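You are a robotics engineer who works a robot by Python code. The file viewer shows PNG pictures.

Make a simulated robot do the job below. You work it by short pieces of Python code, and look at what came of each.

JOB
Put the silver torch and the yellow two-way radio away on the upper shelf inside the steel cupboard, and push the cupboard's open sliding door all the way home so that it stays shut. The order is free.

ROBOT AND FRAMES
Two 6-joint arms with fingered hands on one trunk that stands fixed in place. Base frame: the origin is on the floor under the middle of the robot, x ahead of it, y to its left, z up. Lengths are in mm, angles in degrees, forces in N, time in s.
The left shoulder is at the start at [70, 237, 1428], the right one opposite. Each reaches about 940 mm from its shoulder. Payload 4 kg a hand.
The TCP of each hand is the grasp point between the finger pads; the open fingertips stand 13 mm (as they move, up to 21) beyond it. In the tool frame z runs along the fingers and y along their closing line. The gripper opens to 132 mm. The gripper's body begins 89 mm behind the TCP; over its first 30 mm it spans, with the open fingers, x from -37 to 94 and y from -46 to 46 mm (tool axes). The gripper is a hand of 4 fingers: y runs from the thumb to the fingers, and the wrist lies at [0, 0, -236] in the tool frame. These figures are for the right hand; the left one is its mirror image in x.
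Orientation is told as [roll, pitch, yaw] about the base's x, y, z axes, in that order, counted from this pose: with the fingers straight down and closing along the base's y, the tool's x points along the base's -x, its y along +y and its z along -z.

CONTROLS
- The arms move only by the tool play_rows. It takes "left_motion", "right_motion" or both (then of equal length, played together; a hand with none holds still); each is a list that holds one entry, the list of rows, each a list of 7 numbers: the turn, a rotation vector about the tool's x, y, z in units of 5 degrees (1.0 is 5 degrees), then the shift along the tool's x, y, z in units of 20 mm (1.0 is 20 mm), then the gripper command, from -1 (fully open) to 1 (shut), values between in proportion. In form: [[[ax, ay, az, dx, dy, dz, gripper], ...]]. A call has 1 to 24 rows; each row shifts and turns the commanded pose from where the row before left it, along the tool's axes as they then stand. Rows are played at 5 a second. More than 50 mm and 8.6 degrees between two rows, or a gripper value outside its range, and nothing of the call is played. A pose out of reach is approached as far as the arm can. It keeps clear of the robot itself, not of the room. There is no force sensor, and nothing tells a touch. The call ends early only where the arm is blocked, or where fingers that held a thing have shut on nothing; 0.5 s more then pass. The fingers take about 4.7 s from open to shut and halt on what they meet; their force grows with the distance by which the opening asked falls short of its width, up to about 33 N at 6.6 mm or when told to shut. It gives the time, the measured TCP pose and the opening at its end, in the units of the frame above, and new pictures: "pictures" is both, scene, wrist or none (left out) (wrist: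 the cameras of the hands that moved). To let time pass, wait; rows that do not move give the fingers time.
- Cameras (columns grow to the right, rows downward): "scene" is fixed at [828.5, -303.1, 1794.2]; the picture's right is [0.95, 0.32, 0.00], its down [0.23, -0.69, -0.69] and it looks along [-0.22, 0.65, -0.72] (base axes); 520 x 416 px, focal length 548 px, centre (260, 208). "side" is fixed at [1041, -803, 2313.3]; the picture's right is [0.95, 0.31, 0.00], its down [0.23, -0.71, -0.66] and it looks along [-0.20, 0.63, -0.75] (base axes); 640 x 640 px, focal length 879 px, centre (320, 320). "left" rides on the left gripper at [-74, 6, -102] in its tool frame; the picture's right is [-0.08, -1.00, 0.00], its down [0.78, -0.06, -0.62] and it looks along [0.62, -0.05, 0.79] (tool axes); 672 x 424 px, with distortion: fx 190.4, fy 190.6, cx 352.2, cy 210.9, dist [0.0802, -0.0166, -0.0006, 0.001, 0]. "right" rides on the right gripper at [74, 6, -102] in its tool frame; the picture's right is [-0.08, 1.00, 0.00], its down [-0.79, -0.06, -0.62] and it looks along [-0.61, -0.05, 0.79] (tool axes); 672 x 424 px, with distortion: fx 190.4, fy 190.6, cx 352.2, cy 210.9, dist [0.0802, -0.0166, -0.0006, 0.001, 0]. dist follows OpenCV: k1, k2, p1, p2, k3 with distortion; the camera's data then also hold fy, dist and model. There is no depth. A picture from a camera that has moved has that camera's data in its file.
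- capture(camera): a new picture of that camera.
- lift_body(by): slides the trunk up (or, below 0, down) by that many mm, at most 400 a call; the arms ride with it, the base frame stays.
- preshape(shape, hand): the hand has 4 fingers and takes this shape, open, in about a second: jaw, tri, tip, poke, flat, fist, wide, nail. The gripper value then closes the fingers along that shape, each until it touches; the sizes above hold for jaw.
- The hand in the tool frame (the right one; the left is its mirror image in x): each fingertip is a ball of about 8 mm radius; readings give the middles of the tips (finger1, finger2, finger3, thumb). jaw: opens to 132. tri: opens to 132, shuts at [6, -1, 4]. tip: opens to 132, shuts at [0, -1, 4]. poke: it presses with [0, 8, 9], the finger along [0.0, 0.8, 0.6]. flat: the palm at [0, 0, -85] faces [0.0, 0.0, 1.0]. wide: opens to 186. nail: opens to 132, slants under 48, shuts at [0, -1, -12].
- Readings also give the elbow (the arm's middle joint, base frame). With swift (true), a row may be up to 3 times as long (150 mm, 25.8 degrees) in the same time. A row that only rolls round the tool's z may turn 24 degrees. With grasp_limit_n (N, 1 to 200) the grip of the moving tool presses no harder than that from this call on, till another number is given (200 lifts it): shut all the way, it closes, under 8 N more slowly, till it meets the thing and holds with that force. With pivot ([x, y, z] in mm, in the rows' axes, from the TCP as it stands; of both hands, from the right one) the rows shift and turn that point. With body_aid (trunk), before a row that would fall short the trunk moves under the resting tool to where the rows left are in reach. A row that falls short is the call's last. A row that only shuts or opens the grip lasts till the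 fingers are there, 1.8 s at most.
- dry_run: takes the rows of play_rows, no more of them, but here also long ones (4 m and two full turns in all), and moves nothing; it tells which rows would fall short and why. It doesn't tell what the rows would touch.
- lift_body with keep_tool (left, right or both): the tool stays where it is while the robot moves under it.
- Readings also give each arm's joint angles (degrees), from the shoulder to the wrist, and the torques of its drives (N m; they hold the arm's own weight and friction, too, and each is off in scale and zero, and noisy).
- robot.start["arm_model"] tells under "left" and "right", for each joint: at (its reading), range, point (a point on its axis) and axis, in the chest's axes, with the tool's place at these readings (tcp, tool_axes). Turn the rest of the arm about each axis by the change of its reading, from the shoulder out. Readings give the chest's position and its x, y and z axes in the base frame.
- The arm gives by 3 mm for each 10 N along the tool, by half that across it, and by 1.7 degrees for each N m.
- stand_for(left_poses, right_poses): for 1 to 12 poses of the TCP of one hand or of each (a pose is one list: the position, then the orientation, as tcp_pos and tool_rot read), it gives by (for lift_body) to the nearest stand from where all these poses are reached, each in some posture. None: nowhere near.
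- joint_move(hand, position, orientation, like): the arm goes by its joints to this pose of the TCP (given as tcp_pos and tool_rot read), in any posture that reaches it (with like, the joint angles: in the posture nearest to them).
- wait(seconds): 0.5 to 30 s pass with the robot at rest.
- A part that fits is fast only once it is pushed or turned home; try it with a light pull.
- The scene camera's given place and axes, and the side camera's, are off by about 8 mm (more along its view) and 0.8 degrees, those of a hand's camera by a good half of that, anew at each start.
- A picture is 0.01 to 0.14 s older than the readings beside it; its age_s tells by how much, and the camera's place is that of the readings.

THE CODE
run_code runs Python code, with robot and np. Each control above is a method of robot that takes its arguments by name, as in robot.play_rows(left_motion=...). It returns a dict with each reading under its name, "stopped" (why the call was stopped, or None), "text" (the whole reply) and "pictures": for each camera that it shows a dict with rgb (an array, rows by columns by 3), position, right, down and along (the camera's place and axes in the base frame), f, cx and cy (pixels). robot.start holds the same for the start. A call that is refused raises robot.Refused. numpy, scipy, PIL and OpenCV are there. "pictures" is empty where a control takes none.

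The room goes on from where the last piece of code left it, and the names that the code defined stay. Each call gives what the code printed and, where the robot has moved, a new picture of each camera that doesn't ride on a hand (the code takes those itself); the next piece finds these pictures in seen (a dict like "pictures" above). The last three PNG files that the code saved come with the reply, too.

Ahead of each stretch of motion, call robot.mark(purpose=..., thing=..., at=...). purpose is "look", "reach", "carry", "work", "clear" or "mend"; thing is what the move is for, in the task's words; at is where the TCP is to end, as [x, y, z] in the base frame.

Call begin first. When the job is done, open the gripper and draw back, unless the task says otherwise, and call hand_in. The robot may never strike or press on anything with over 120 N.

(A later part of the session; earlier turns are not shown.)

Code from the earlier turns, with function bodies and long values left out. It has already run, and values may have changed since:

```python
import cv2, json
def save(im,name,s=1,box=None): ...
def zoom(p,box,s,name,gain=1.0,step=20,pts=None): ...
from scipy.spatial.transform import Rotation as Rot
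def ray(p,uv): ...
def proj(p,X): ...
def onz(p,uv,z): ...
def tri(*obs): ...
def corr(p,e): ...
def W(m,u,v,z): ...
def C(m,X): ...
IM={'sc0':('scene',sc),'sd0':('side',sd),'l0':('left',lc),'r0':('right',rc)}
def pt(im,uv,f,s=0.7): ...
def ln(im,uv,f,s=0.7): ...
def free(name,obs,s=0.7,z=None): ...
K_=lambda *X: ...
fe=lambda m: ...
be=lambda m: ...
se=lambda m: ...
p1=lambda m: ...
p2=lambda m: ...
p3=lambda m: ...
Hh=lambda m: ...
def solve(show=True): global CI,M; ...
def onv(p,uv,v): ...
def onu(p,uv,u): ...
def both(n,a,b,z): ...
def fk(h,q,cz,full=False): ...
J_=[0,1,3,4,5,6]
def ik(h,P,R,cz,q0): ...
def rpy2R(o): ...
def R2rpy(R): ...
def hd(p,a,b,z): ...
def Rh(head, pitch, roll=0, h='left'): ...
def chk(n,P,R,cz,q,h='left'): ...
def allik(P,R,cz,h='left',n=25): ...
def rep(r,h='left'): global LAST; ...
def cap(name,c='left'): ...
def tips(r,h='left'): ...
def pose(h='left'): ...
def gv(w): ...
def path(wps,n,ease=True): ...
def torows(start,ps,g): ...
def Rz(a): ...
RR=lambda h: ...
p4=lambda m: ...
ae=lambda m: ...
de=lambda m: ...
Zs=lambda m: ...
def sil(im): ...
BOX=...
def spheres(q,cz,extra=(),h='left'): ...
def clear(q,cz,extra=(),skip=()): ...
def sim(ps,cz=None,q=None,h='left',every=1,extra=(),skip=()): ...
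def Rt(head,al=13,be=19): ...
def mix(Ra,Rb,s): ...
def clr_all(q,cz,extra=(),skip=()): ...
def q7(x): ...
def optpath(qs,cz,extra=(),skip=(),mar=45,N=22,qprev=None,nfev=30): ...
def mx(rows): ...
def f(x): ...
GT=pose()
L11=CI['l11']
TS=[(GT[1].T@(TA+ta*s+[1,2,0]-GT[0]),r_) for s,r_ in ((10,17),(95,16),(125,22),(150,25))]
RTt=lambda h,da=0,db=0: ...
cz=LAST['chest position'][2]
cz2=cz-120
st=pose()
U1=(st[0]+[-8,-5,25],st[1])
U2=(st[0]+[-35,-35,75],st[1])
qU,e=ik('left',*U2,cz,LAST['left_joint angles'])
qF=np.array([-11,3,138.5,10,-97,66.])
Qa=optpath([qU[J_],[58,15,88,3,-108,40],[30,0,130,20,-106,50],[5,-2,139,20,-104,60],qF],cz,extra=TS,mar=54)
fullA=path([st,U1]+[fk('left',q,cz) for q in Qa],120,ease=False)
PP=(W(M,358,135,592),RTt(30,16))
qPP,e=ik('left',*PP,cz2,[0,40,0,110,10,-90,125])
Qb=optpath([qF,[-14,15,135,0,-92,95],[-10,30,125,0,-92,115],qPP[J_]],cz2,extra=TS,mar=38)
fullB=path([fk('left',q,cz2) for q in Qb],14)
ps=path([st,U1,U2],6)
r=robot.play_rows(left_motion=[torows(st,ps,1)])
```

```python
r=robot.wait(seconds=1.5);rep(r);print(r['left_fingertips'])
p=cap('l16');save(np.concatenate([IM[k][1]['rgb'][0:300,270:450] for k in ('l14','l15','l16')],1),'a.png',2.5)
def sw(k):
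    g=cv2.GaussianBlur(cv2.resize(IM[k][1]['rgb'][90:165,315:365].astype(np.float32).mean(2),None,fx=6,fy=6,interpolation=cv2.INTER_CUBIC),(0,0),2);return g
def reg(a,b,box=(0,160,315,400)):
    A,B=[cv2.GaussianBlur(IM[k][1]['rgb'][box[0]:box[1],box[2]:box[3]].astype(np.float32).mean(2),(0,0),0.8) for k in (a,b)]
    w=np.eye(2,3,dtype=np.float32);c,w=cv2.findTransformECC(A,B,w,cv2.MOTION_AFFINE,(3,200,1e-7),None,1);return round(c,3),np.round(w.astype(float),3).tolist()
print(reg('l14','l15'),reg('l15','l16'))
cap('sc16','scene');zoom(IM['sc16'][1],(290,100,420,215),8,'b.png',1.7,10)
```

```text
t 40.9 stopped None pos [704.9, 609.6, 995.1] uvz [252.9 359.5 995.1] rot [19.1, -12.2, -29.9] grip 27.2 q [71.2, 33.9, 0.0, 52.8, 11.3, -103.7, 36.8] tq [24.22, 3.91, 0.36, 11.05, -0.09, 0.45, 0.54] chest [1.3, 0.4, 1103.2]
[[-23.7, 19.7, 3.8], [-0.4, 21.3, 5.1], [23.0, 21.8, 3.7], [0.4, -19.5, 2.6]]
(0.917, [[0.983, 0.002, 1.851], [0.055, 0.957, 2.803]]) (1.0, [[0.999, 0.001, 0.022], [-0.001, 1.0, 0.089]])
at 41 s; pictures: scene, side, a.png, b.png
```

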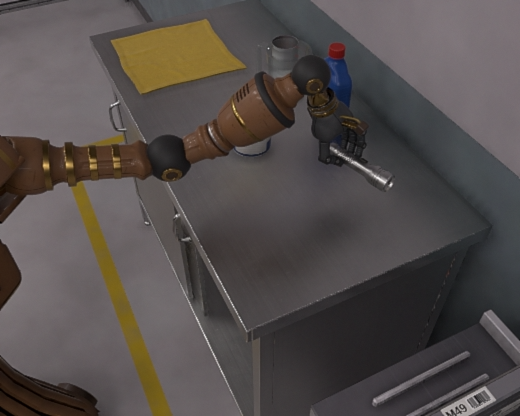

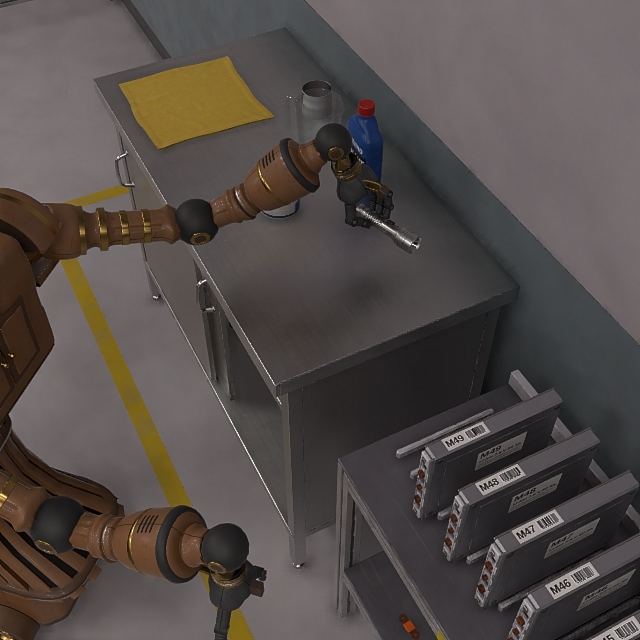

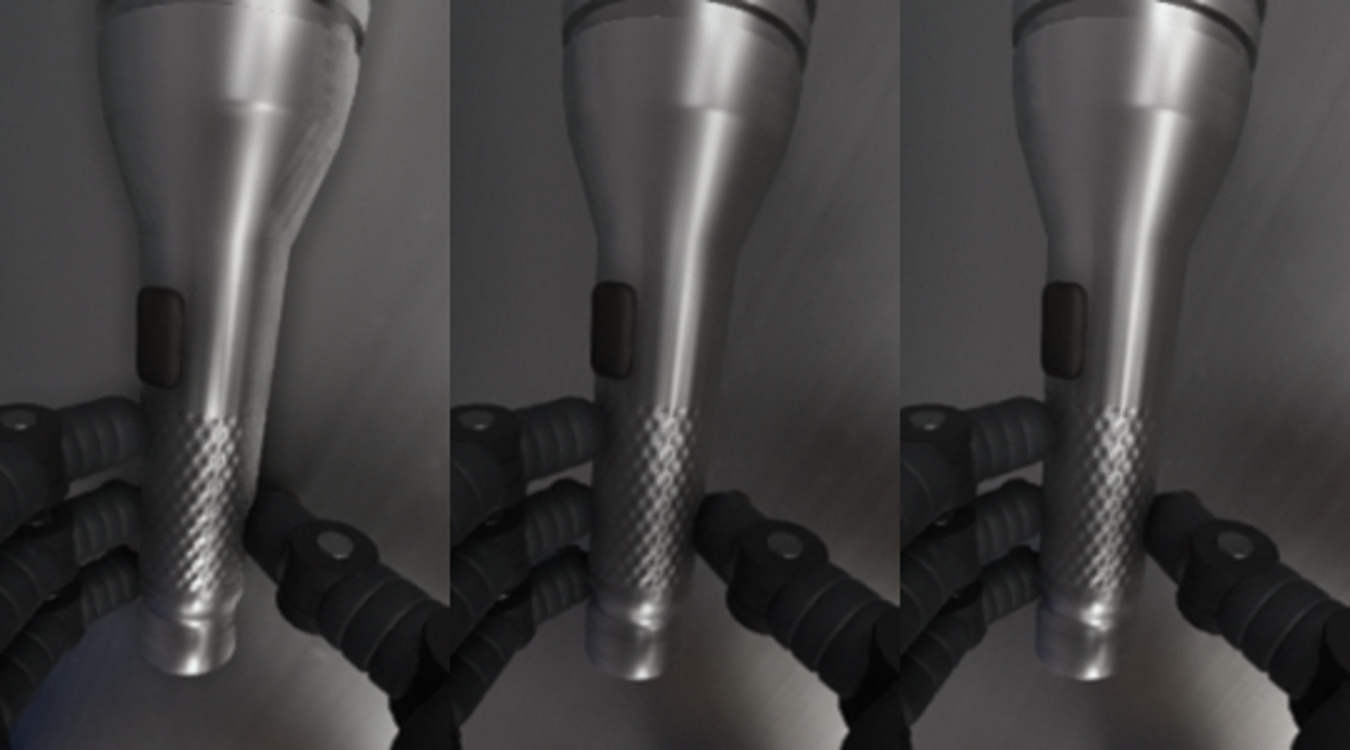

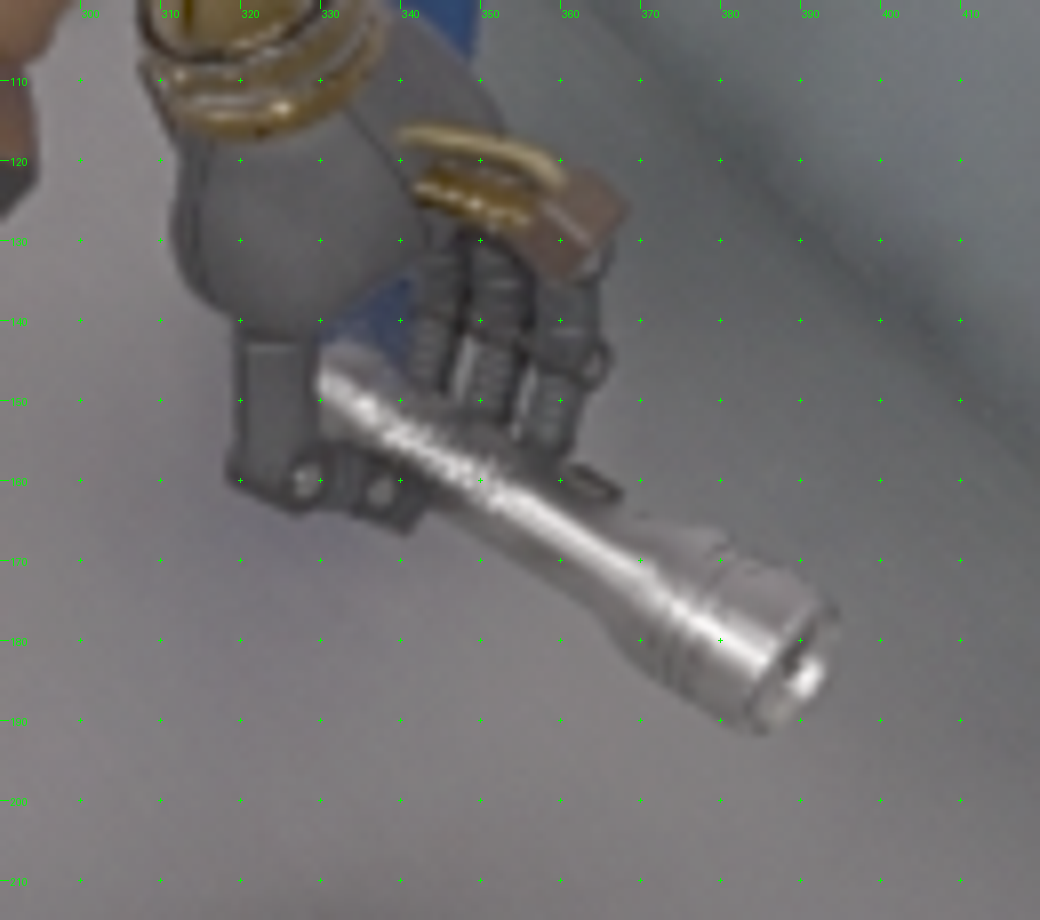

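```python
Ry6=Rot.from_euler('y',6,degrees=True).as_matrix()
TS=[(Ry6@(c-[0,0,4])+[0,0,4],r_) for c,r_ in TS];print(TS)
st=pose();fullA=path([st]+[fk('left',q,cz) for q in Qa[1:]],120,ease=False)
k=50;psA=path([st]+fullA[:k+1],15);psB=path(fullA[k:],21)
rowsA=torows(st,psA,1);print(mx(rowsA),mx(torows(psA[-1],psB,1)))
sim(psA+psB,every=3,extra=TS)
t=robot.dry_run(left_motion=[torows(st,(psA+psB)[1::2],1)])['text'];print(t)
if t.startswith('every'):
    r=robot.play_rows(left_motion=[rowsA]);rep(r);print(r['left_fingertips'])
    p=cap('l17');save(np.concatenate([IM[k_][1]['rgb'][0:300,270:450] for k_ in ('l16','l17')],1),'a.png',3);print(reg('l16','l17'))
```

```text
[(array([32.5, -0.9, -4.5]), 17), (array([-49.3,   0.8,  18.4]), 16), (array([-78.2,   1.3,  26.5]), 22), (array([-102.2,    1.8,   33.3]), 25)]
(np.float64(3.6), np.float64(32.8)) (np.float64(3.2), np.float64(28.1))
0 tcp [247. 357. 997.] q [  71.   33.   53.   11. -104.   37.] e0 wr [ 273.  269. 1214.] [627. 560.] elb [ 363.  434. 1036.] [(63, 'top', 'hand30'), (117, 'bottle', 'hand12')]
3 tcp [ 171.  322. 1009.] q [  70.   26.   60.    9. -106.   42.] e0 wr [ 207.  228. 1223.] [644. 484.] elb [ 381.  396. 1021.] [(74, 'top', 'fore0.0'), (120, 'rail', 'fore0.0')]
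6 tcp [  91.  269. 1022.] q [  67.   19.   70.    7. -108.   47.] e0 wr [ 146.  167. 1228.] [645. 398.] elb [394. 351. 999.] [(60, 'top', 'fore0.0'), (108, 'rail', 'fore0.0')]
9 tcp [  29.  204. 1030.] q [  62.   12.   83.    7. -109.   52.] e0 wr [ 113.   96. 1223.] [617. 324.] elb [393. 309. 964.] [(49, 'top', 'fore0.0'), (97, 'rail', 'fore0.0')]
12 tcp [  -6.  127. 1029.] q [  53.    6.   99.    9. -109.   57.] e0 wr [ 115.   21. 1202.] [562. 274.] elb [374. 276. 916.] [(64, 'top', 'fore0.0'), (101, 'rail', 'fore0.0')]
15 tcp [ -11.  101. 1026.] q [  50.    5.  104.   11. -109.   58.] e0 wr [ 122.   -2. 1192.] [541. 262.] elb [364. 267. 899.] [(75, 'top', 'fore0.2'), (109, 'rail', 'fore0.0')]
18 tcp [ -14.   35. 1013.] q [  42.    2.  116.   15. -109.   61.] e0 wr [ 145.  -52. 1164.] [489. 243.] elb [333. 246. 859.] [(76, 'top', 'hand27'), (116, 'post', 'hand27')]
21 tcp [ -4. -39. 984.] q [  32.   -2.  127.   21. -109.   63.] e0 wr [ 174.  -98. 1127.] [436. 231.] elb [288. 226. 818.] [(56, 'top', 'hand27'), (104, 'rail', 'hand27')]
24 tcp [  18. -101.  936.] q [  21.   -4.  136.   25. -109.   64.] e0 wr [ 202. -133. 1080.] [392. 227.] elb [226. 211. 781.] [(52, 'top', 'hand11'), (98, 'post', 'hand11')]
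27 tcp [  54. -122.  866.] q [   9.   -3.  139.   24. -106.   65.] e0 wr [ 224. -150. 1027.] [364. 230.] elb [155. 216. 755.] [(55, 'top', 'hand2'), (85, 'rail', 'hand12')]
30 tcp [  95. -118.  800.] q [  -1.   -1.  139.   18. -102.   65.] e0 wr [ 241. -159.  981.] [346. 235.] elb [ 97. 232. 745.] [(52, 'top', 'hand2'), (78, 'rail', 'hand2')]
33 tcp [ 144. -111.  741.] q [ -9.   2. 139.  12. -98.  66.] e0 wr [ 258. -168.  940.] [328. 241.] elb [ 46. 250. 745.] [(77, 'top', 'hand2'), (85, 'post', 'hand30')]
35 tcp [ 158. -109.  727.] q [-11.   3. 139.  10. -97.  66.] e0 wr [ 263. -171.  929.] [322. 243.] elb [ 32. 255. 746.] [(83, 'post', 'hand30'), (85, 'top', 'hand3')]
every row is in reach
left fingertips at the last pose, as now bent (base frame): [[469.0, 218.0, 737.0], [453.0, 230.0, 725.0], [435.0, 240.0, 715.0], [433.0, 195.0, 723.0]]
t 44.2 stopped None pos [711.3, 243.1, 1028.8] uvz [ -11.4  105.5 1028.8] rot [26.7, -37.6, -46.3] grip 26.0 q [51.1, 4.8, 0.0, 103.0, 10.0, -109.1, 57.7] tq [23.41, -0.04, 0.4, 8.54, -0.07, 0.82, 0.46] chest [1.3, 0.1, 1103.2]
[[-23.1, 19.5, 3.9], [-0.4, 21.3, 5.1], [23.0, 21.8, 3.7], [0.4, -19.5, 2.6]]
(0.908, [[1.029, 0.02, -5.73], [-0.054, 0.901, 4.439]])
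at 44 s; pictures: scene, side, a.png
```

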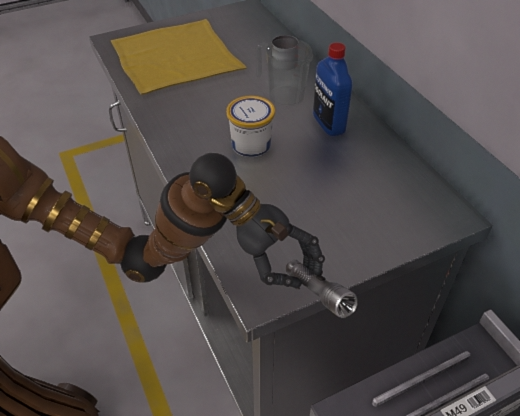

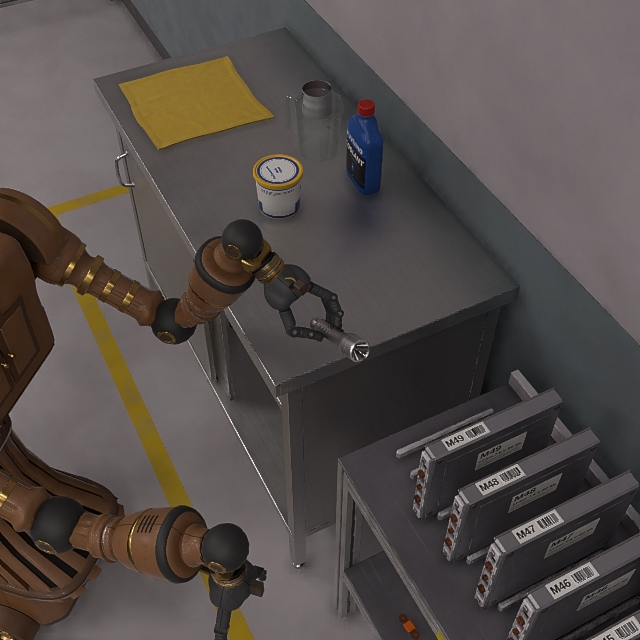

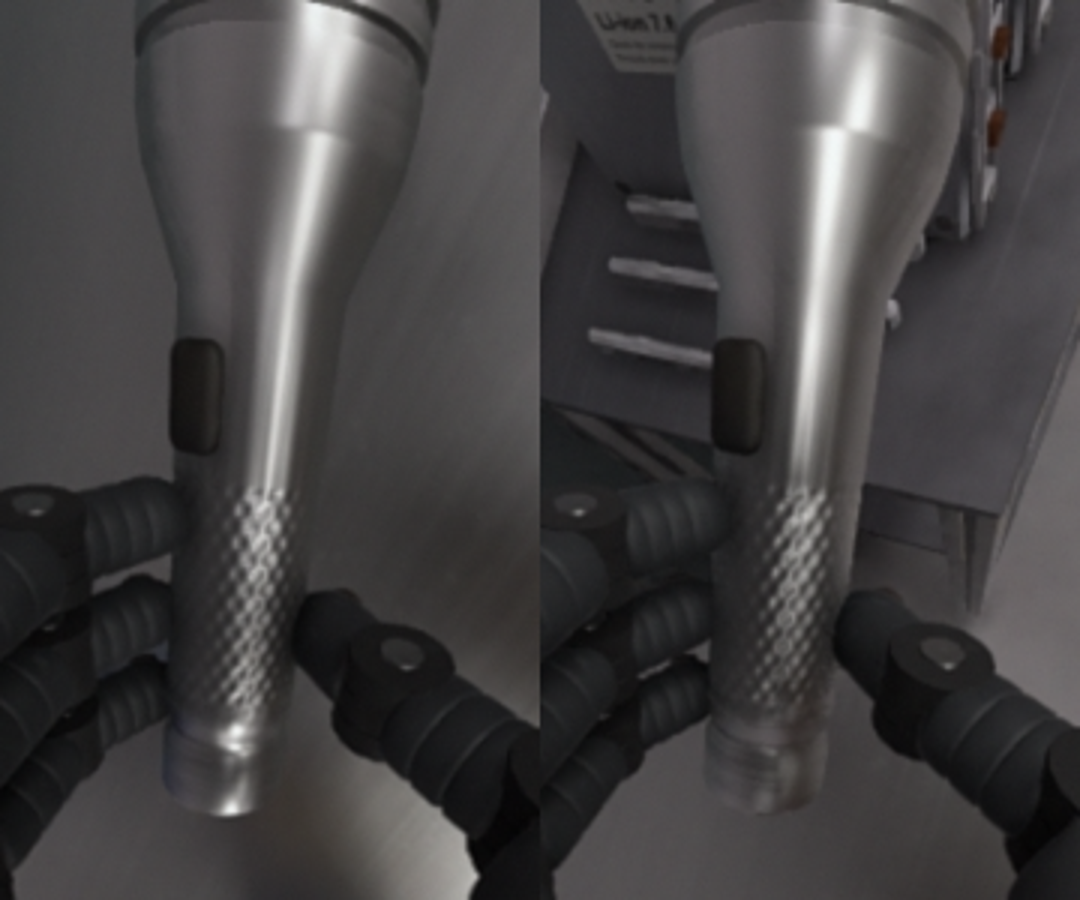

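```python
r=robot.play_rows(left_motion=[torows(pose(),psB,1)]);rep(r);print(r['left_fingertips'])
cap('l18')
if r['stopped'] is None and r['left_grip_width']>22:
    r=robot.lift_body(by=-120);rep(r)
p=cap('l19');save(np.concatenate([IM[k_][1]['rgb'][0:300,270:450] for k_ in ('l16','l18','l19')],1),'a.png',2.5)
zoom(p,(0,0,672,424),2,'b.png',1.6,40)
```

```text
t 48.9 stopped None pos [439.9, 211.5, 724.8] uvz [ 157.7 -109.2  724.8] rot [8.5, -30.1, -31.8] grip 25.9 q [-11.3, 3.8, 0.0, 138.6, 10.7, -96.5, 66.4] tq [7.62, -0.87, 0.22, 10.99, -0.06, 0.62, 0.42] chest [1.1, 0.4, 1103.2]
[[-22.4, 20.1, 3.6], [-0.4, 21.3, 5.1], [23.6, 19.7, 3.9], [0.4, -19.5, 2.6]]
t 50.9 stopped None pos [439.3, 213.3, 605.6] uvz [ 159.4 -108.4  605.6] rot [8.5, -30.0, -31.8] grip 26.2 q [-11.0, 3.6, 0.0, 138.6, 10.5, -96.8, 66.2] tq [7.03, -0.84, 0.37, 11.18, -0.03, 0.73, 0.46] chest [-1.2, 0.3, 982.8]
at 51 s; pictures: scene, side, a.png, b.png
```

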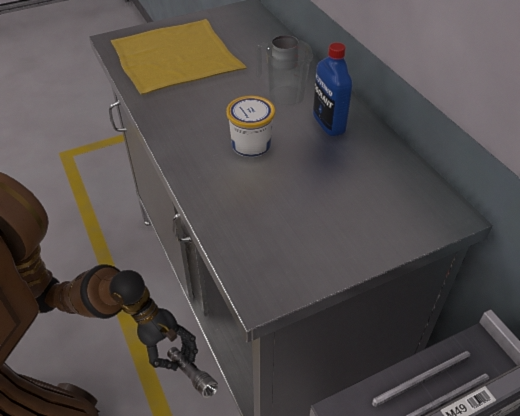

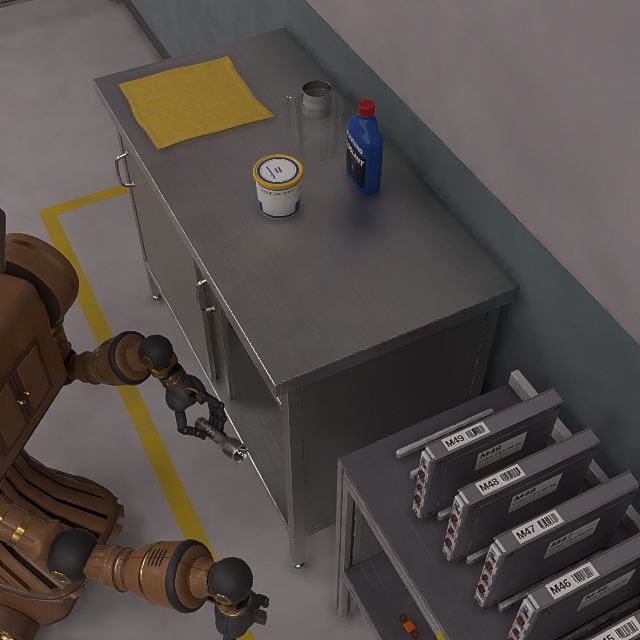

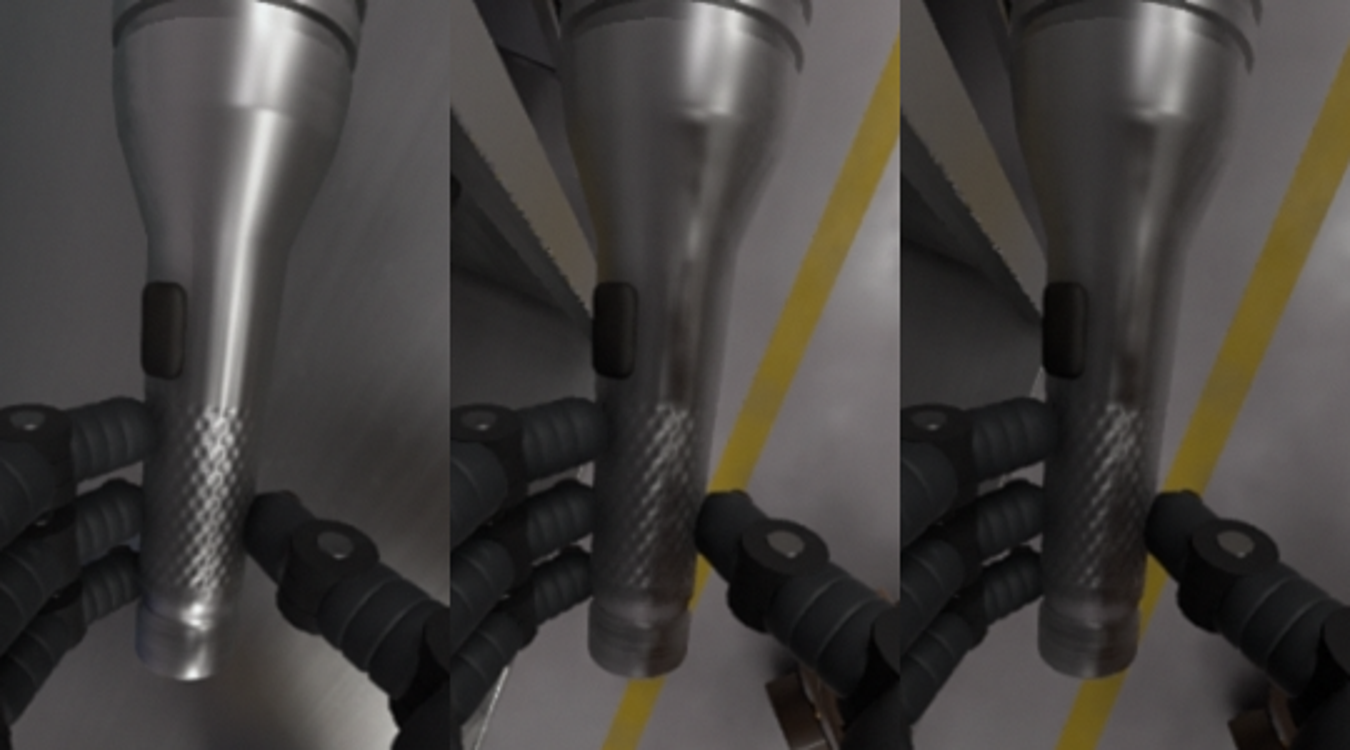

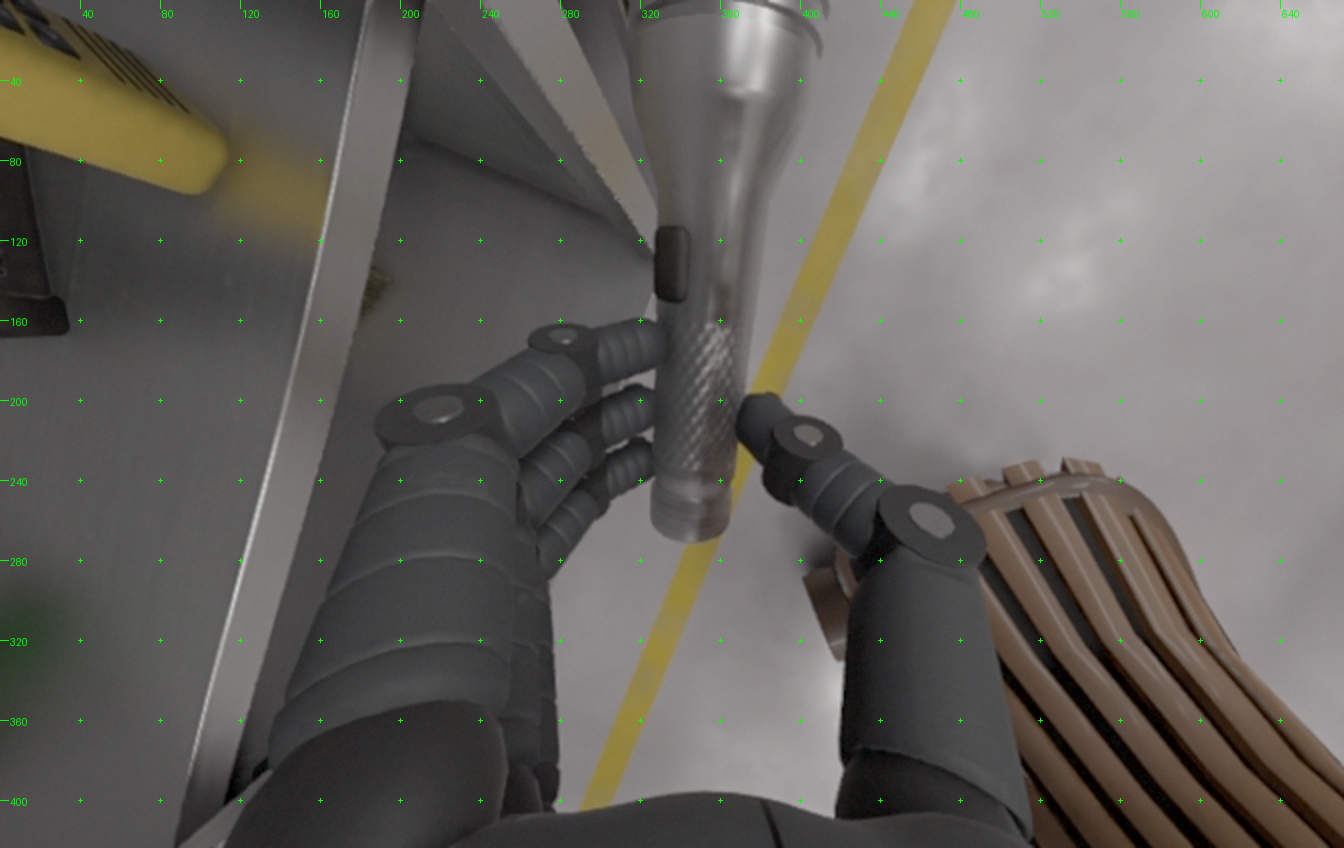

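```python
P16=np.array([704.9,609.6,995.1]);R16=rpy2R([19.1,-12.2,-29.9])
hd0=GT[1].T@(onz(CI['sc14'],(401.2,197.5),924)-GT[0])
for a in (5,6,7,8,9):
    Ry_=Rot.from_euler('y',a,degrees=True).as_matrix();print(a,proj(CI['sc16'],P16+R16@(Ry_@(hd0-[0,0,4])+[0,-2,4])))
Ry7=Rot.from_euler('y',-7,degrees=True).as_matrix()
RPl=lambda h,da=0:RTt(h,da)@Ry7
cz2=LAST['chest position'][2]
PLT=(W(M,358,163,568),RPl(33));PP=(W(M,360,140,592),RPl(32,9));qPP,e=ik('left',*PP,cz2,[0,40,0,110,10,-90,125]);print(qPP,e,clear(qPP,cz2,TS))
st=pose();qF=np.array(LAST['left_joint angles'])[J_]
Qb=optpath([qF,[-14,15,135,0,-92,95],[-10,30,125,0,-92,115],qPP[J_]],cz2,extra=TS,mar=40,skip=('shelf',))
psC=path([st]+[fk('left',q,cz2) for q in Qb[2:-1]]+[PP],18);q=sim(psC,extra=TS);sim(path([PP,PLT],5),q=q,extra=TS,skip=('shelf',))
rowsC=torows(st,psC,1);print(mx(rowsC));print(robot.dry_run(left_motion=[torows(st,psC+[PLT],1)])['text'])
print([C(M,PLT[0]+PLT[1]@c) for c,_ in TS])
print('check',C(M,onz(CI['l19'],(33,165),547)),C(M,onz(CI['l19'],(140,205),546)),C(M,onz(CI['l19'],(108,87),548)))
```

```text
5 [388.2 184.5]
6 [388.2 185. ]
7 [388.2 185.5]
8 [388.2 185.9]
9 [388.1 186.4]
[ -2.8  44.    0.  113.8  11.4 -97.1 130.9] 0.02760950382331869 [(16, 'shelf', 'hand27'), (23, 'rail', 'hand23')]
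0 tcp [ 162. -106.  605.] q [-11.   5. 139.  10. -97.  67.] e0 wr [ 266. -169.  808.] [321. 246.] elb [ 31. 265. 627.] [(78, 'post', 'hand30'), (116, 'side', 'hand30')]
1 tcp [172. -98. 604.] q [-11.   6. 139.  10. -97.  70.] e0 wr [ 269. -166.  808.] [321. 250.] elb [ 30. 275. 628.] [(68, 'post', 'hand30'), (108, 'side', 'hand30')]
2 tcp [188. -84. 600.] q [-12.   9. 138.   9. -97.  75.] e0 wr [ 274. -162.  806.] [320. 257.] elb [ 28. 295. 631.] [(58, 'post', 'hand30'), (100, 'side', 'hand30')]
3 tcp [205. -71. 597.] q [-12.  12. 138.   7. -97.  81.] e0 wr [ 280. -158.  804.] [319. 263.] elb [ 26. 314. 635.] [(57, 'post', 'hand30'), (99, 'side', 'hand30')]
4 tcp [222. -59. 594.] q [-13.  15. 138.   6. -97.  86.] e0 wr [ 285. -153.  802.] [319. 270.] elb [ 23. 332. 639.] [(66, 'post', 'hand30'), (81, 'shelf', 'hand30')]
5 tcp [239. -48. 591.] q [-13.  18. 137.   5. -97.  91.] e0 wr [ 289. -149.  799.] [319. 277.] elb [ 21. 349. 645.] [(64, 'shelf', 'hand30'), (84, 'post', 'hand30')]
6 tcp [257. -37. 587.] q [-14.  21. 137.   4. -97.  96.] e0 wr [ 294. -144.  794.] [319. 284.] elb [ 18. 365. 651.] [(48, 'shelf', 'hand30'), (69, 'radio', 'hand30')]
7 tcp [275. -28. 582.] q [-15.  23. 136.   3. -98. 100.] e0 wr [ 298. -139.  789.] [319. 290.] elb [ 16. 379. 657.] [(34, 'shelf', 'hand30'), (61, 'radio', 'hand30')]
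8 tcp [294. -18. 577.] q [-16.  26. 135.   2. -99. 105.] e0 wr [ 303. -133.  783.] [320. 297.] elb [ 13. 393. 664.] [(21, 'shelf', 'hand30'), (63, 'radio', 'hand30')]
9 tcp [312.  -9. 573.] q [-16.  28. 134.   1. -99. 110.] e0 wr [ 307. -127.  777.] [322. 305.] elb [ 12. 406. 671.] [(12, 'shelf', 'hand30'), (74, 'radio', 'hand30')]
10 tcp [329.   3. 568.] q [ -16.   30.  132.    1. -100.  114.] e0 wr [ 311. -118.  771.] [326. 314.] elb [ 13. 418. 678.] [(7, 'shelf', 'hand30'), (78, 'drill', 'hand30')]
11 tcp [345.  17. 565.] q [ -16.   33.  130.    1. -100.  119.] e0 wr [ 314. -106.  765.] [332. 325.] elb [ 16. 431. 686.] [(5, 'shelf', 'hand29'), (64, 'drill', 'hand30')]
12 tcp [358.  37. 565.] q [ -15.   36.  127.    2. -100.  123.] e0 wr [316. -87. 762.] [344. 339.] elb [ 25. 445. 693.] [(5, 'shelf', 'hand29'), (52, 'drill', 'hand30')]
13 tcp [363.  63. 568.] q [ -12.   38.  124.    4. -100.  126.] e0 wr [316. -62. 762.] [362. 357.] elb [ 40. 458. 701.] [(10, 'shelf', 'hand29'), (41, 'drill', 'hand30')]
14 tcp [363.  91. 574.] q [ -9.  40. 120.   6. -99. 128.] e0 wr [315. -35. 768.] [382. 375.] elb [ 57. 469. 709.] [(4, 'shelf', 'hand15'), (37, 'drill', 'hand30')]
15 tcp [362. 119. 583.] q [ -6.  42. 117.   9. -98. 130.] e0 wr [314.  -7. 778.] [402. 394.] elb [ 75. 479. 717.] [(8, 'shelf', 'hand27'), (37, 'bag', 'hand29')]
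16 tcp [360. 135. 590.] q [ -3.  44. 114.  11. -97. 131.] e0 wr [314.   9. 784.] [413. 406.] elb [ 85. 484. 722.] [(14, 'shelf', 'hand27'), (27, 'rail', 'hand23')]
17 tcp [360. 140. 592.] q [ -3.  44. 114.  11. -97. 131.] e0 wr [314.  14. 787.] [417. 410.] elb [ 88. 486. 724.] [(16, 'shelf', 'hand27'), (23, 'rail', 'hand23')]
0 tcp [360. 142. 590.] q [ -2.  44. 113.  12. -97. 130.] e0 wr [314.  19. 786.] [421. 412.] elb [ 91. 484. 723.] [(22, 'rail', 'hand23'), (34, 'bag', 'hand29')]
1 tcp [359. 147. 585.] q [ -0.  43. 110.  13. -98. 128.] e0 wr [311.  31. 785.] [431. 419.] elb [100. 480. 720.] [(23, 'rail', 'hand23'), (33, 'bag', 'hand29')]
2 tcp [359. 156. 575.] q [  3.  41. 106.  14. -99. 125.] e0 wr [307.  52. 781.] [449. 431.] elb [115. 473. 716.] [(26, 'bag', 'hand1'), (27, 'rail', 'fore0.8')]
3 tcp [358. 161. 570.] q [   5.   40.  103.   14. -100.  123.] e0 wr [304.  65. 779.] [460. 439.] elb [125. 469. 714.] [(18, 'bag', 'hand1'), (26, 'drill', 'hand24')]
4 tcp [358. 163. 568.] q [   6.   40.  102.   14. -100.  122.] e0 wr [304.  70. 778.] [464. 441.] elb [128. 467. 713.] [(16, 'bag', 'hand1'), (25, 'drill', 'hand24')]
(np.float64(4.8), np.float64(29.3))
every row is in reach
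left fingertips at the last pose, as now bent (base frame): [[501.0, 572.0, 578.0], [481.0, 564.0, 570.0], [462.0, 553.0, 563.0], [502.0, 531.0, 560.0]]
[array([365.7, 131.8, 561.2]), array([348.5, 214.8, 567.8]), array([342.4, 244. , 570.2]), array([337.3, 268.4, 572.1])]
check [245.9 197.8 547. ] [243.1  88.6 546. ] [148.3 136.2 548. ]
at 51 s; pictures: scene, side
```

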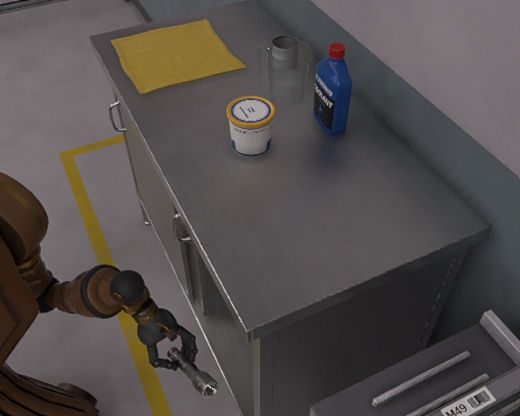

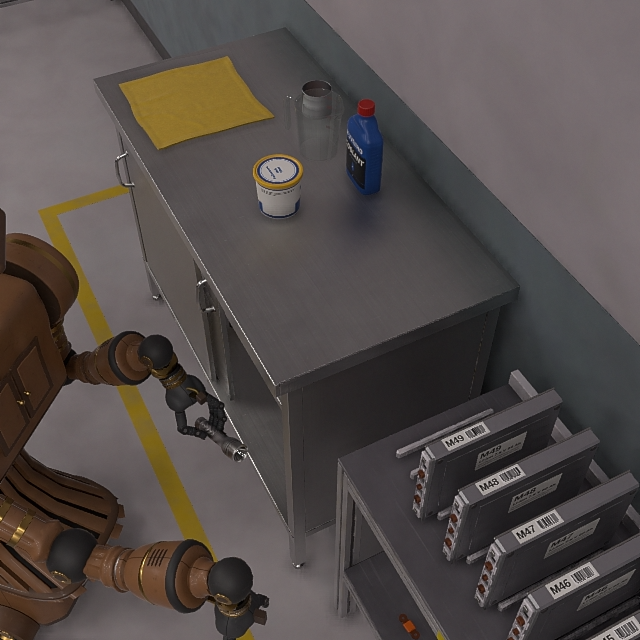

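```python
Ry7=Rot.from_euler('y',-6.3,degrees=True).as_matrix()
zz=np.interp(np.arange(18),[0,12,17],[605.5,606,590])
psC=[(np.r_[P[:2],z],R) for (P,R),z in zip(psC,zz)]
q=sim(psC,extra=TS,every=2)
qq=LAST['left_joint angles'];mn=1e9
for P,R in psC:
    qq,e=ik('left',P,R,cz2,qq);mn=min(mn,clr_all(qq,cz2,TS).min())
print(mn)
rowsC=torows(st,psC,1);t=robot.dry_run(left_motion=[rowsC])['text'];print(t)
if t.startswith('every') and mn>12:
    robot.mark(purpose='carry',thing='silver torch',at=PLT[0].tolist())
    r=robot.play_rows(left_motion=[rowsC]);rep(r)
    p=cap('l20');zoom(p,(0,0,672,424),2,'b.png',1.8,40)
    cap('sc20','scene');zoom(IM['sc20'][1],(80,180,280,380),5,'a.png',1.7,20)
```

```text
0 tcp [ 162. -106.  606.] q [-11.   5. 139.  10. -97.  67.] e0 wr [ 266. -169.  808.] [321. 246.] elb [ 31. 265. 627.] [(78, 'post', 'hand30'), (116, 'side', 'hand30')]
2 tcp [188. -84. 606.] q [-11.  10. 139.   9. -98.  76.] e0 wr [ 274. -162.  811.] [320. 257.] elb [ 31. 296. 630.] [(58, 'post', 'hand30'), (100, 'side', 'hand30')]
4 tcp [222. -59. 606.] q [-12.  16. 139.   7. -99.  86.] e0 wr [ 285. -153.  813.] [319. 270.] elb [ 30. 336. 640.] [(66, 'post', 'hand30'), (88, 'shelf', 'hand30')]
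6 tcp [257. -37. 606.] q [ -12.   23.  139.    6. -101.   97.] e0 wr [ 294. -144.  813.] [319. 284.] elb [ 29. 374. 653.] [(63, 'shelf', 'hand30'), (69, 'radio', 'hand30')]
8 tcp [294. -18. 606.] q [ -13.   29.  138.    6. -104.  107.] e0 wr [ 303. -133.  812.] [320. 297.] elb [ 29. 410. 671.] [(48, 'shelf', 'hand30'), (63, 'radio', 'hand30')]
10 tcp [329.   3. 606.] q [ -14.   35.  136.    6. -106.  117.] e0 wr [ 311. -118.  808.] [326. 314.] elb [ 31. 444. 692.] [(45, 'shelf', 'hand30'), (78, 'drill', 'hand30')]
12 tcp [358.  37. 606.] q [ -13.   42.  132.    8. -106.  126.] e0 wr [316. -87. 803.] [344. 339.] elb [ 41. 475. 715.] [(46, 'shelf', 'hand29'), (52, 'drill', 'hand30')]
14 tcp [363.  91. 600.] q [  -8.   44.  123.   10. -102.  130.] e0 wr [315. -35. 794.] [382. 375.] elb [ 65. 485. 723.] [(30, 'shelf', 'hand15'), (37, 'drill', 'hand30')]
16 tcp [360. 135. 593.] q [ -3.  44. 115.  11. -98. 131.] e0 wr [314.   9. 788.] [413. 406.] elb [ 86. 486. 724.] [(18, 'shelf', 'hand27'), (23, 'rail', 'hand23')]
17 tcp [360. 140. 590.] q [ -3.  44. 114.  11. -97. 131.] e0 wr [314.  14. 785.] [417. 410.] elb [ 88. 485. 723.] [(14, 'shelf', 'hand27'), (25, 'rail', 'hand23')]
14.238965952634771
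every row is in reach
left fingertips at the last pose, as now bent (base frame): [[482.0, 556.0, 603.0], [464.0, 549.0, 592.0], [445.0, 539.0, 582.0], [485.0, 516.0, 582.0]]
t 54.9 stopped None pos [474.2, 530.5, 589.2] uvz [359.6 140.1 589.2] rot [21.2, -27.8, 25.5] grip 26.1 q [-2.8, 43.7, 0.0, 113.7, 11.0, -97.2, 130.8] tq [10.48, 12.74, 0.22, 9.44, -0.95, 0.07, 0.55] chest [-0.8, 0.5, 982.8]
at 55 s; pictures: scene, side, b.png, a.png
```

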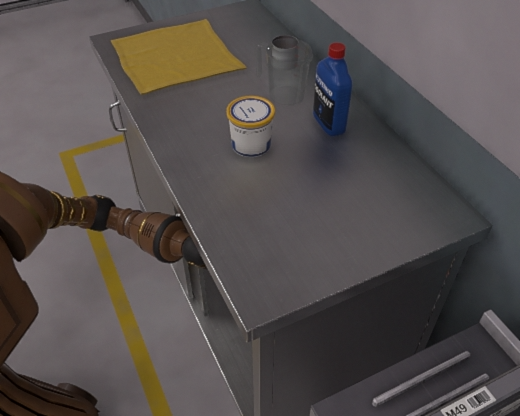

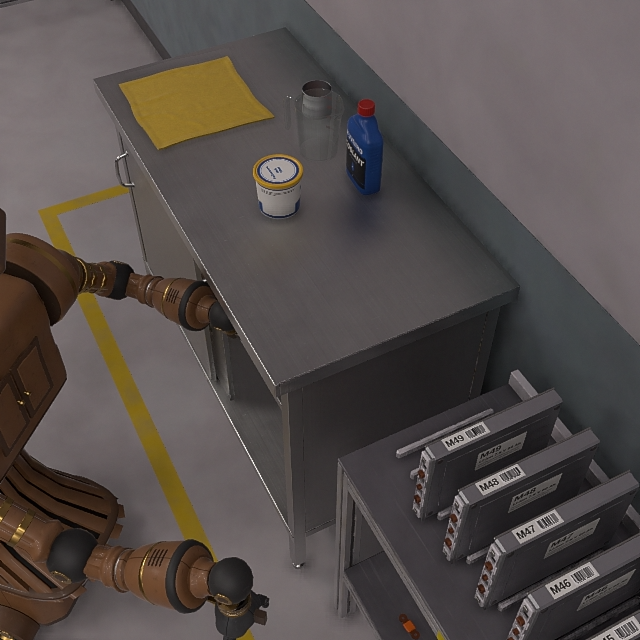

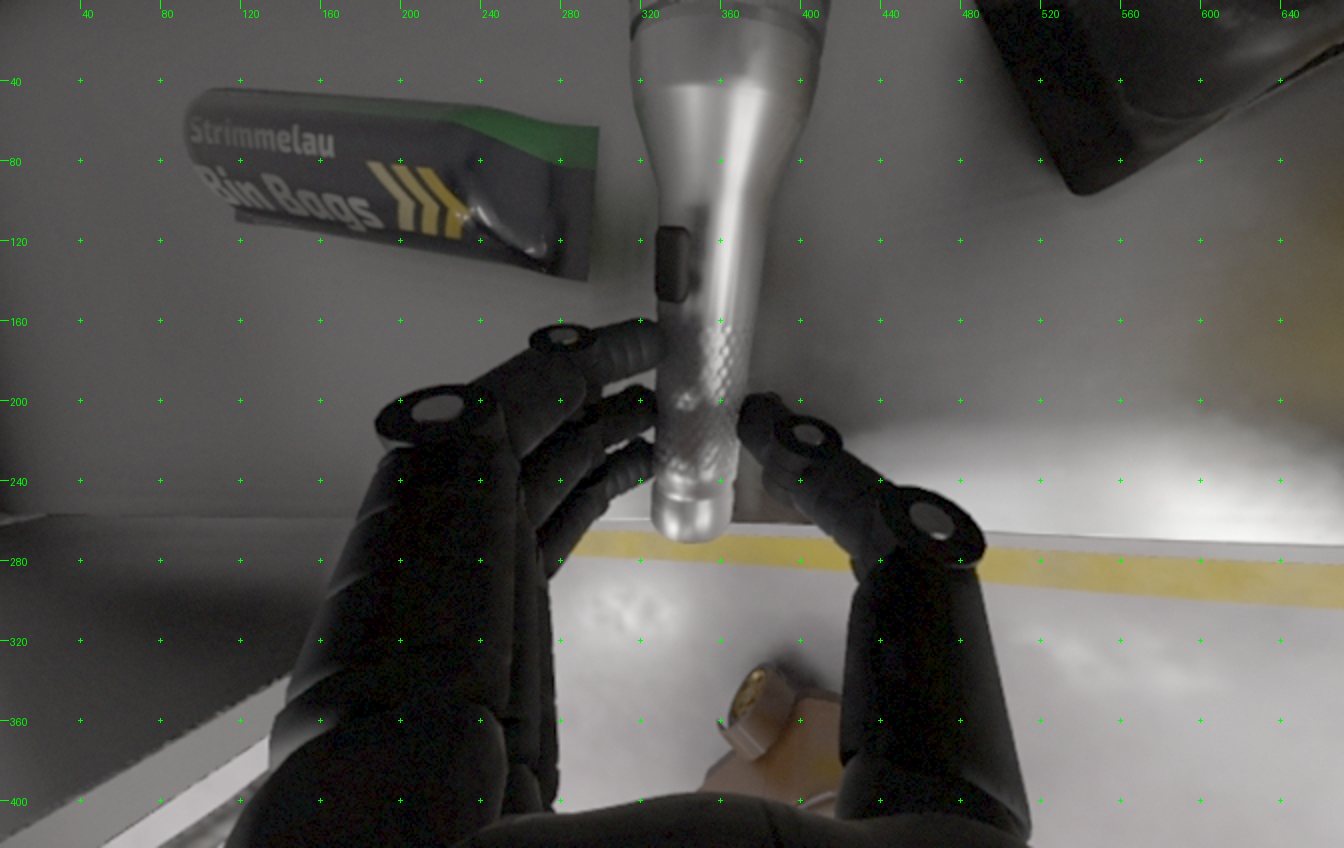

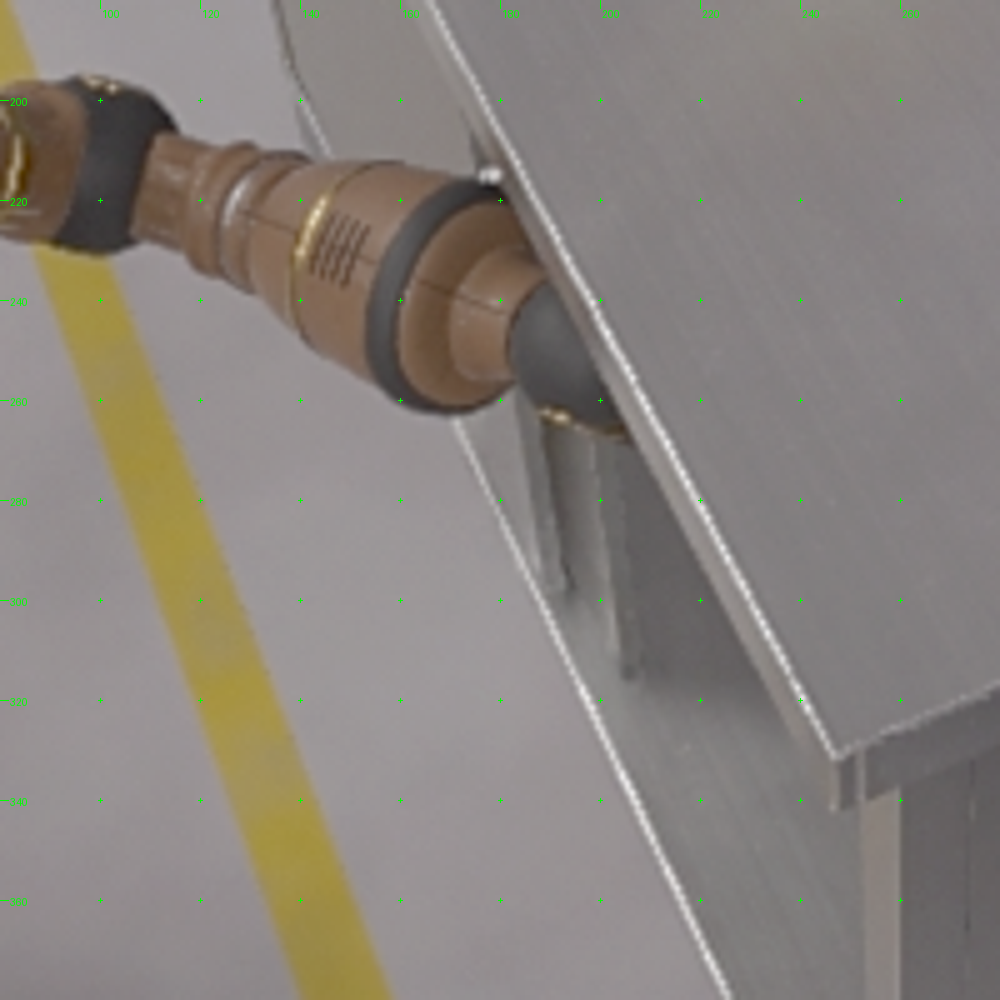

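```python
L=CI['l20']
print('bag',[C(M,onz(L,uv,566)) for uv in [(299.5,63.5),(293.5,140.5),(117,110)]],C(M,tri((L,(299.5,63.5)),(L11,(570.5,270.3)))[0]),tri((L,(293.5,140.5)),(L11,(619,271)))[1],C(M,tri((L,(293.5,140.5)),(L11,(619,271)))[0]))
print('drill',[C(M,onz(L,uv,547)) for uv in [(541,97),(488,0)]],'edge',[C(M,onz(L,uv,546)) for uv in [(100,257),(310,259),(550,268)]])
print('cam',C(M,L['position']))
```

```text
bag [array([395.9, 243.3, 566. ]), array([408.4, 193.3, 566. ]), array([593.2, 244.2, 566. ])] [392.7 240.4 570.7] [0.7, 0.7] [409.6 194.5 562.9]
drill [array([248.6, 197. , 547. ]), array([276.5, 256.8, 547. ])] edge [array([722.8,  88.5, 546. ]), array([417.2,  90. , 546. ]), array([241. ,  90.8, 546. ])]
cam [323.9 151.8 702.9]
at 55 s; pictures: none, as the robot has not moved
```

```python
BOX['bag']=((400,193,547),(600,310,590));BOX['drill']=((130,198,547),(274,310,758))
PLT=(W(M,350,165,568.3),RPl(38))
robot.mark(purpose='carry',thing='silver torch',at=PLT[0].tolist())
st=pose();ps=path([st,(PLT[0]+[0,0,7],PLT[1])],5)+[(PLT[0]+[0,0,d],PLT[1]) for d in (4,2,0)]
sim(ps,extra=TS,skip=('shelf',))
r=robot.play_rows(left_motion=[torows(st,ps,1)]);rep(r);print(PLT[0],R2rpy(PLT[1]),tips(r))
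p=cap('l21');zoom(p,(0,0,672,424),2,'b.png',1.8,40)
save(np.concatenate([IM[k_][1]['rgb'][0:300,270:450] for k_ in ('l14','l20','l21')],1),'a.png',2.5)
```

```text
0 tcp [359. 142. 588.] q [ -2.  43. 112.  11. -98. 130.] e0 wr [311.  20. 784.] [423. 411.] elb [ 93. 480. 719.] [(24, 'rail', 'hand23'), (25, 'bag', 'hand0')]
1 tcp [357. 148. 585.] q [   1.   41.  110.   11. -100.  128.] e0 wr [305.  34. 785.] [438. 417.] elb [107. 472. 714.] [(20, 'bag', 'hand0'), (23, 'rail', 'hand23')]
2 tcp [353. 157. 580.] q [   6.   39.  104.   11. -102.  126.] e0 wr [295.  59. 786.] [462. 427.] elb [130. 461. 709.] [(16, 'bag', 'hand0'), (22, 'drill', 'hand24')]
3 tcp [351. 163. 576.] q [   9.   37.  101.   11. -104.  124.] e0 wr [289.  74. 786.] [477. 434.] elb [144. 455. 707.] [(12, 'bag', 'hand1'), (18, 'drill', 'hand24')]
4 tcp [350. 165. 575.] q [  10.   37.  100.   11. -104.  124.] e0 wr [287.  79. 786.] [482. 436.] elb [149. 453. 707.] [(11, 'bag', 'hand1'), (17, 'drill', 'hand24')]
5 tcp [350. 165. 572.] q [  10.   37.  100.   11. -104.  124.] e0 wr [287.  79. 783.] [482. 436.] elb [148. 452. 706.] [(9, 'bag', 'hand1'), (17, 'drill', 'hand24')]
6 tcp [350. 165. 570.] q [  10.   37.   99.   11. -104.  124.] e0 wr [287.  79. 781.] [482. 436.] elb [148. 451. 705.] [(8, 'bag', 'hand1'), (17, 'drill', 'hand24')]
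7 tcp [350. 165. 568.] q [   9.   37.   99.   10. -104.  124.] e0 wr [287.  79. 779.] [482. 436.] elb [148. 450. 704.] [(7, 'bag', 'hand1'), (17, 'drill', 'hand24')]
t 56.9 stopped None pos [498.1, 541.4, 569.3] uvz [350.5 164.8 569.3] rot [19.6, -18.4, 31.6] grip 26.1 q [8.9, 37.1, 0.0, 99.9, 11.0, -103.3, 123.9] tq [13.39, 12.26, 0.36, 10.23, -0.81, -0.1, 0.56] chest [-0.8, 0.5, 982.8]
[498.6 541.2 568.3] [ 19.9 -18.2  32. ] [[506.2 568.7 579.7]
 [486.4 559.8 571.6]
 [467.8 546.1 564.6]
 [509.4 527.8 560.6]
 [479.8 437.2 780.3]]
at 57 s; pictures: scene, side, b.png, a.png
```

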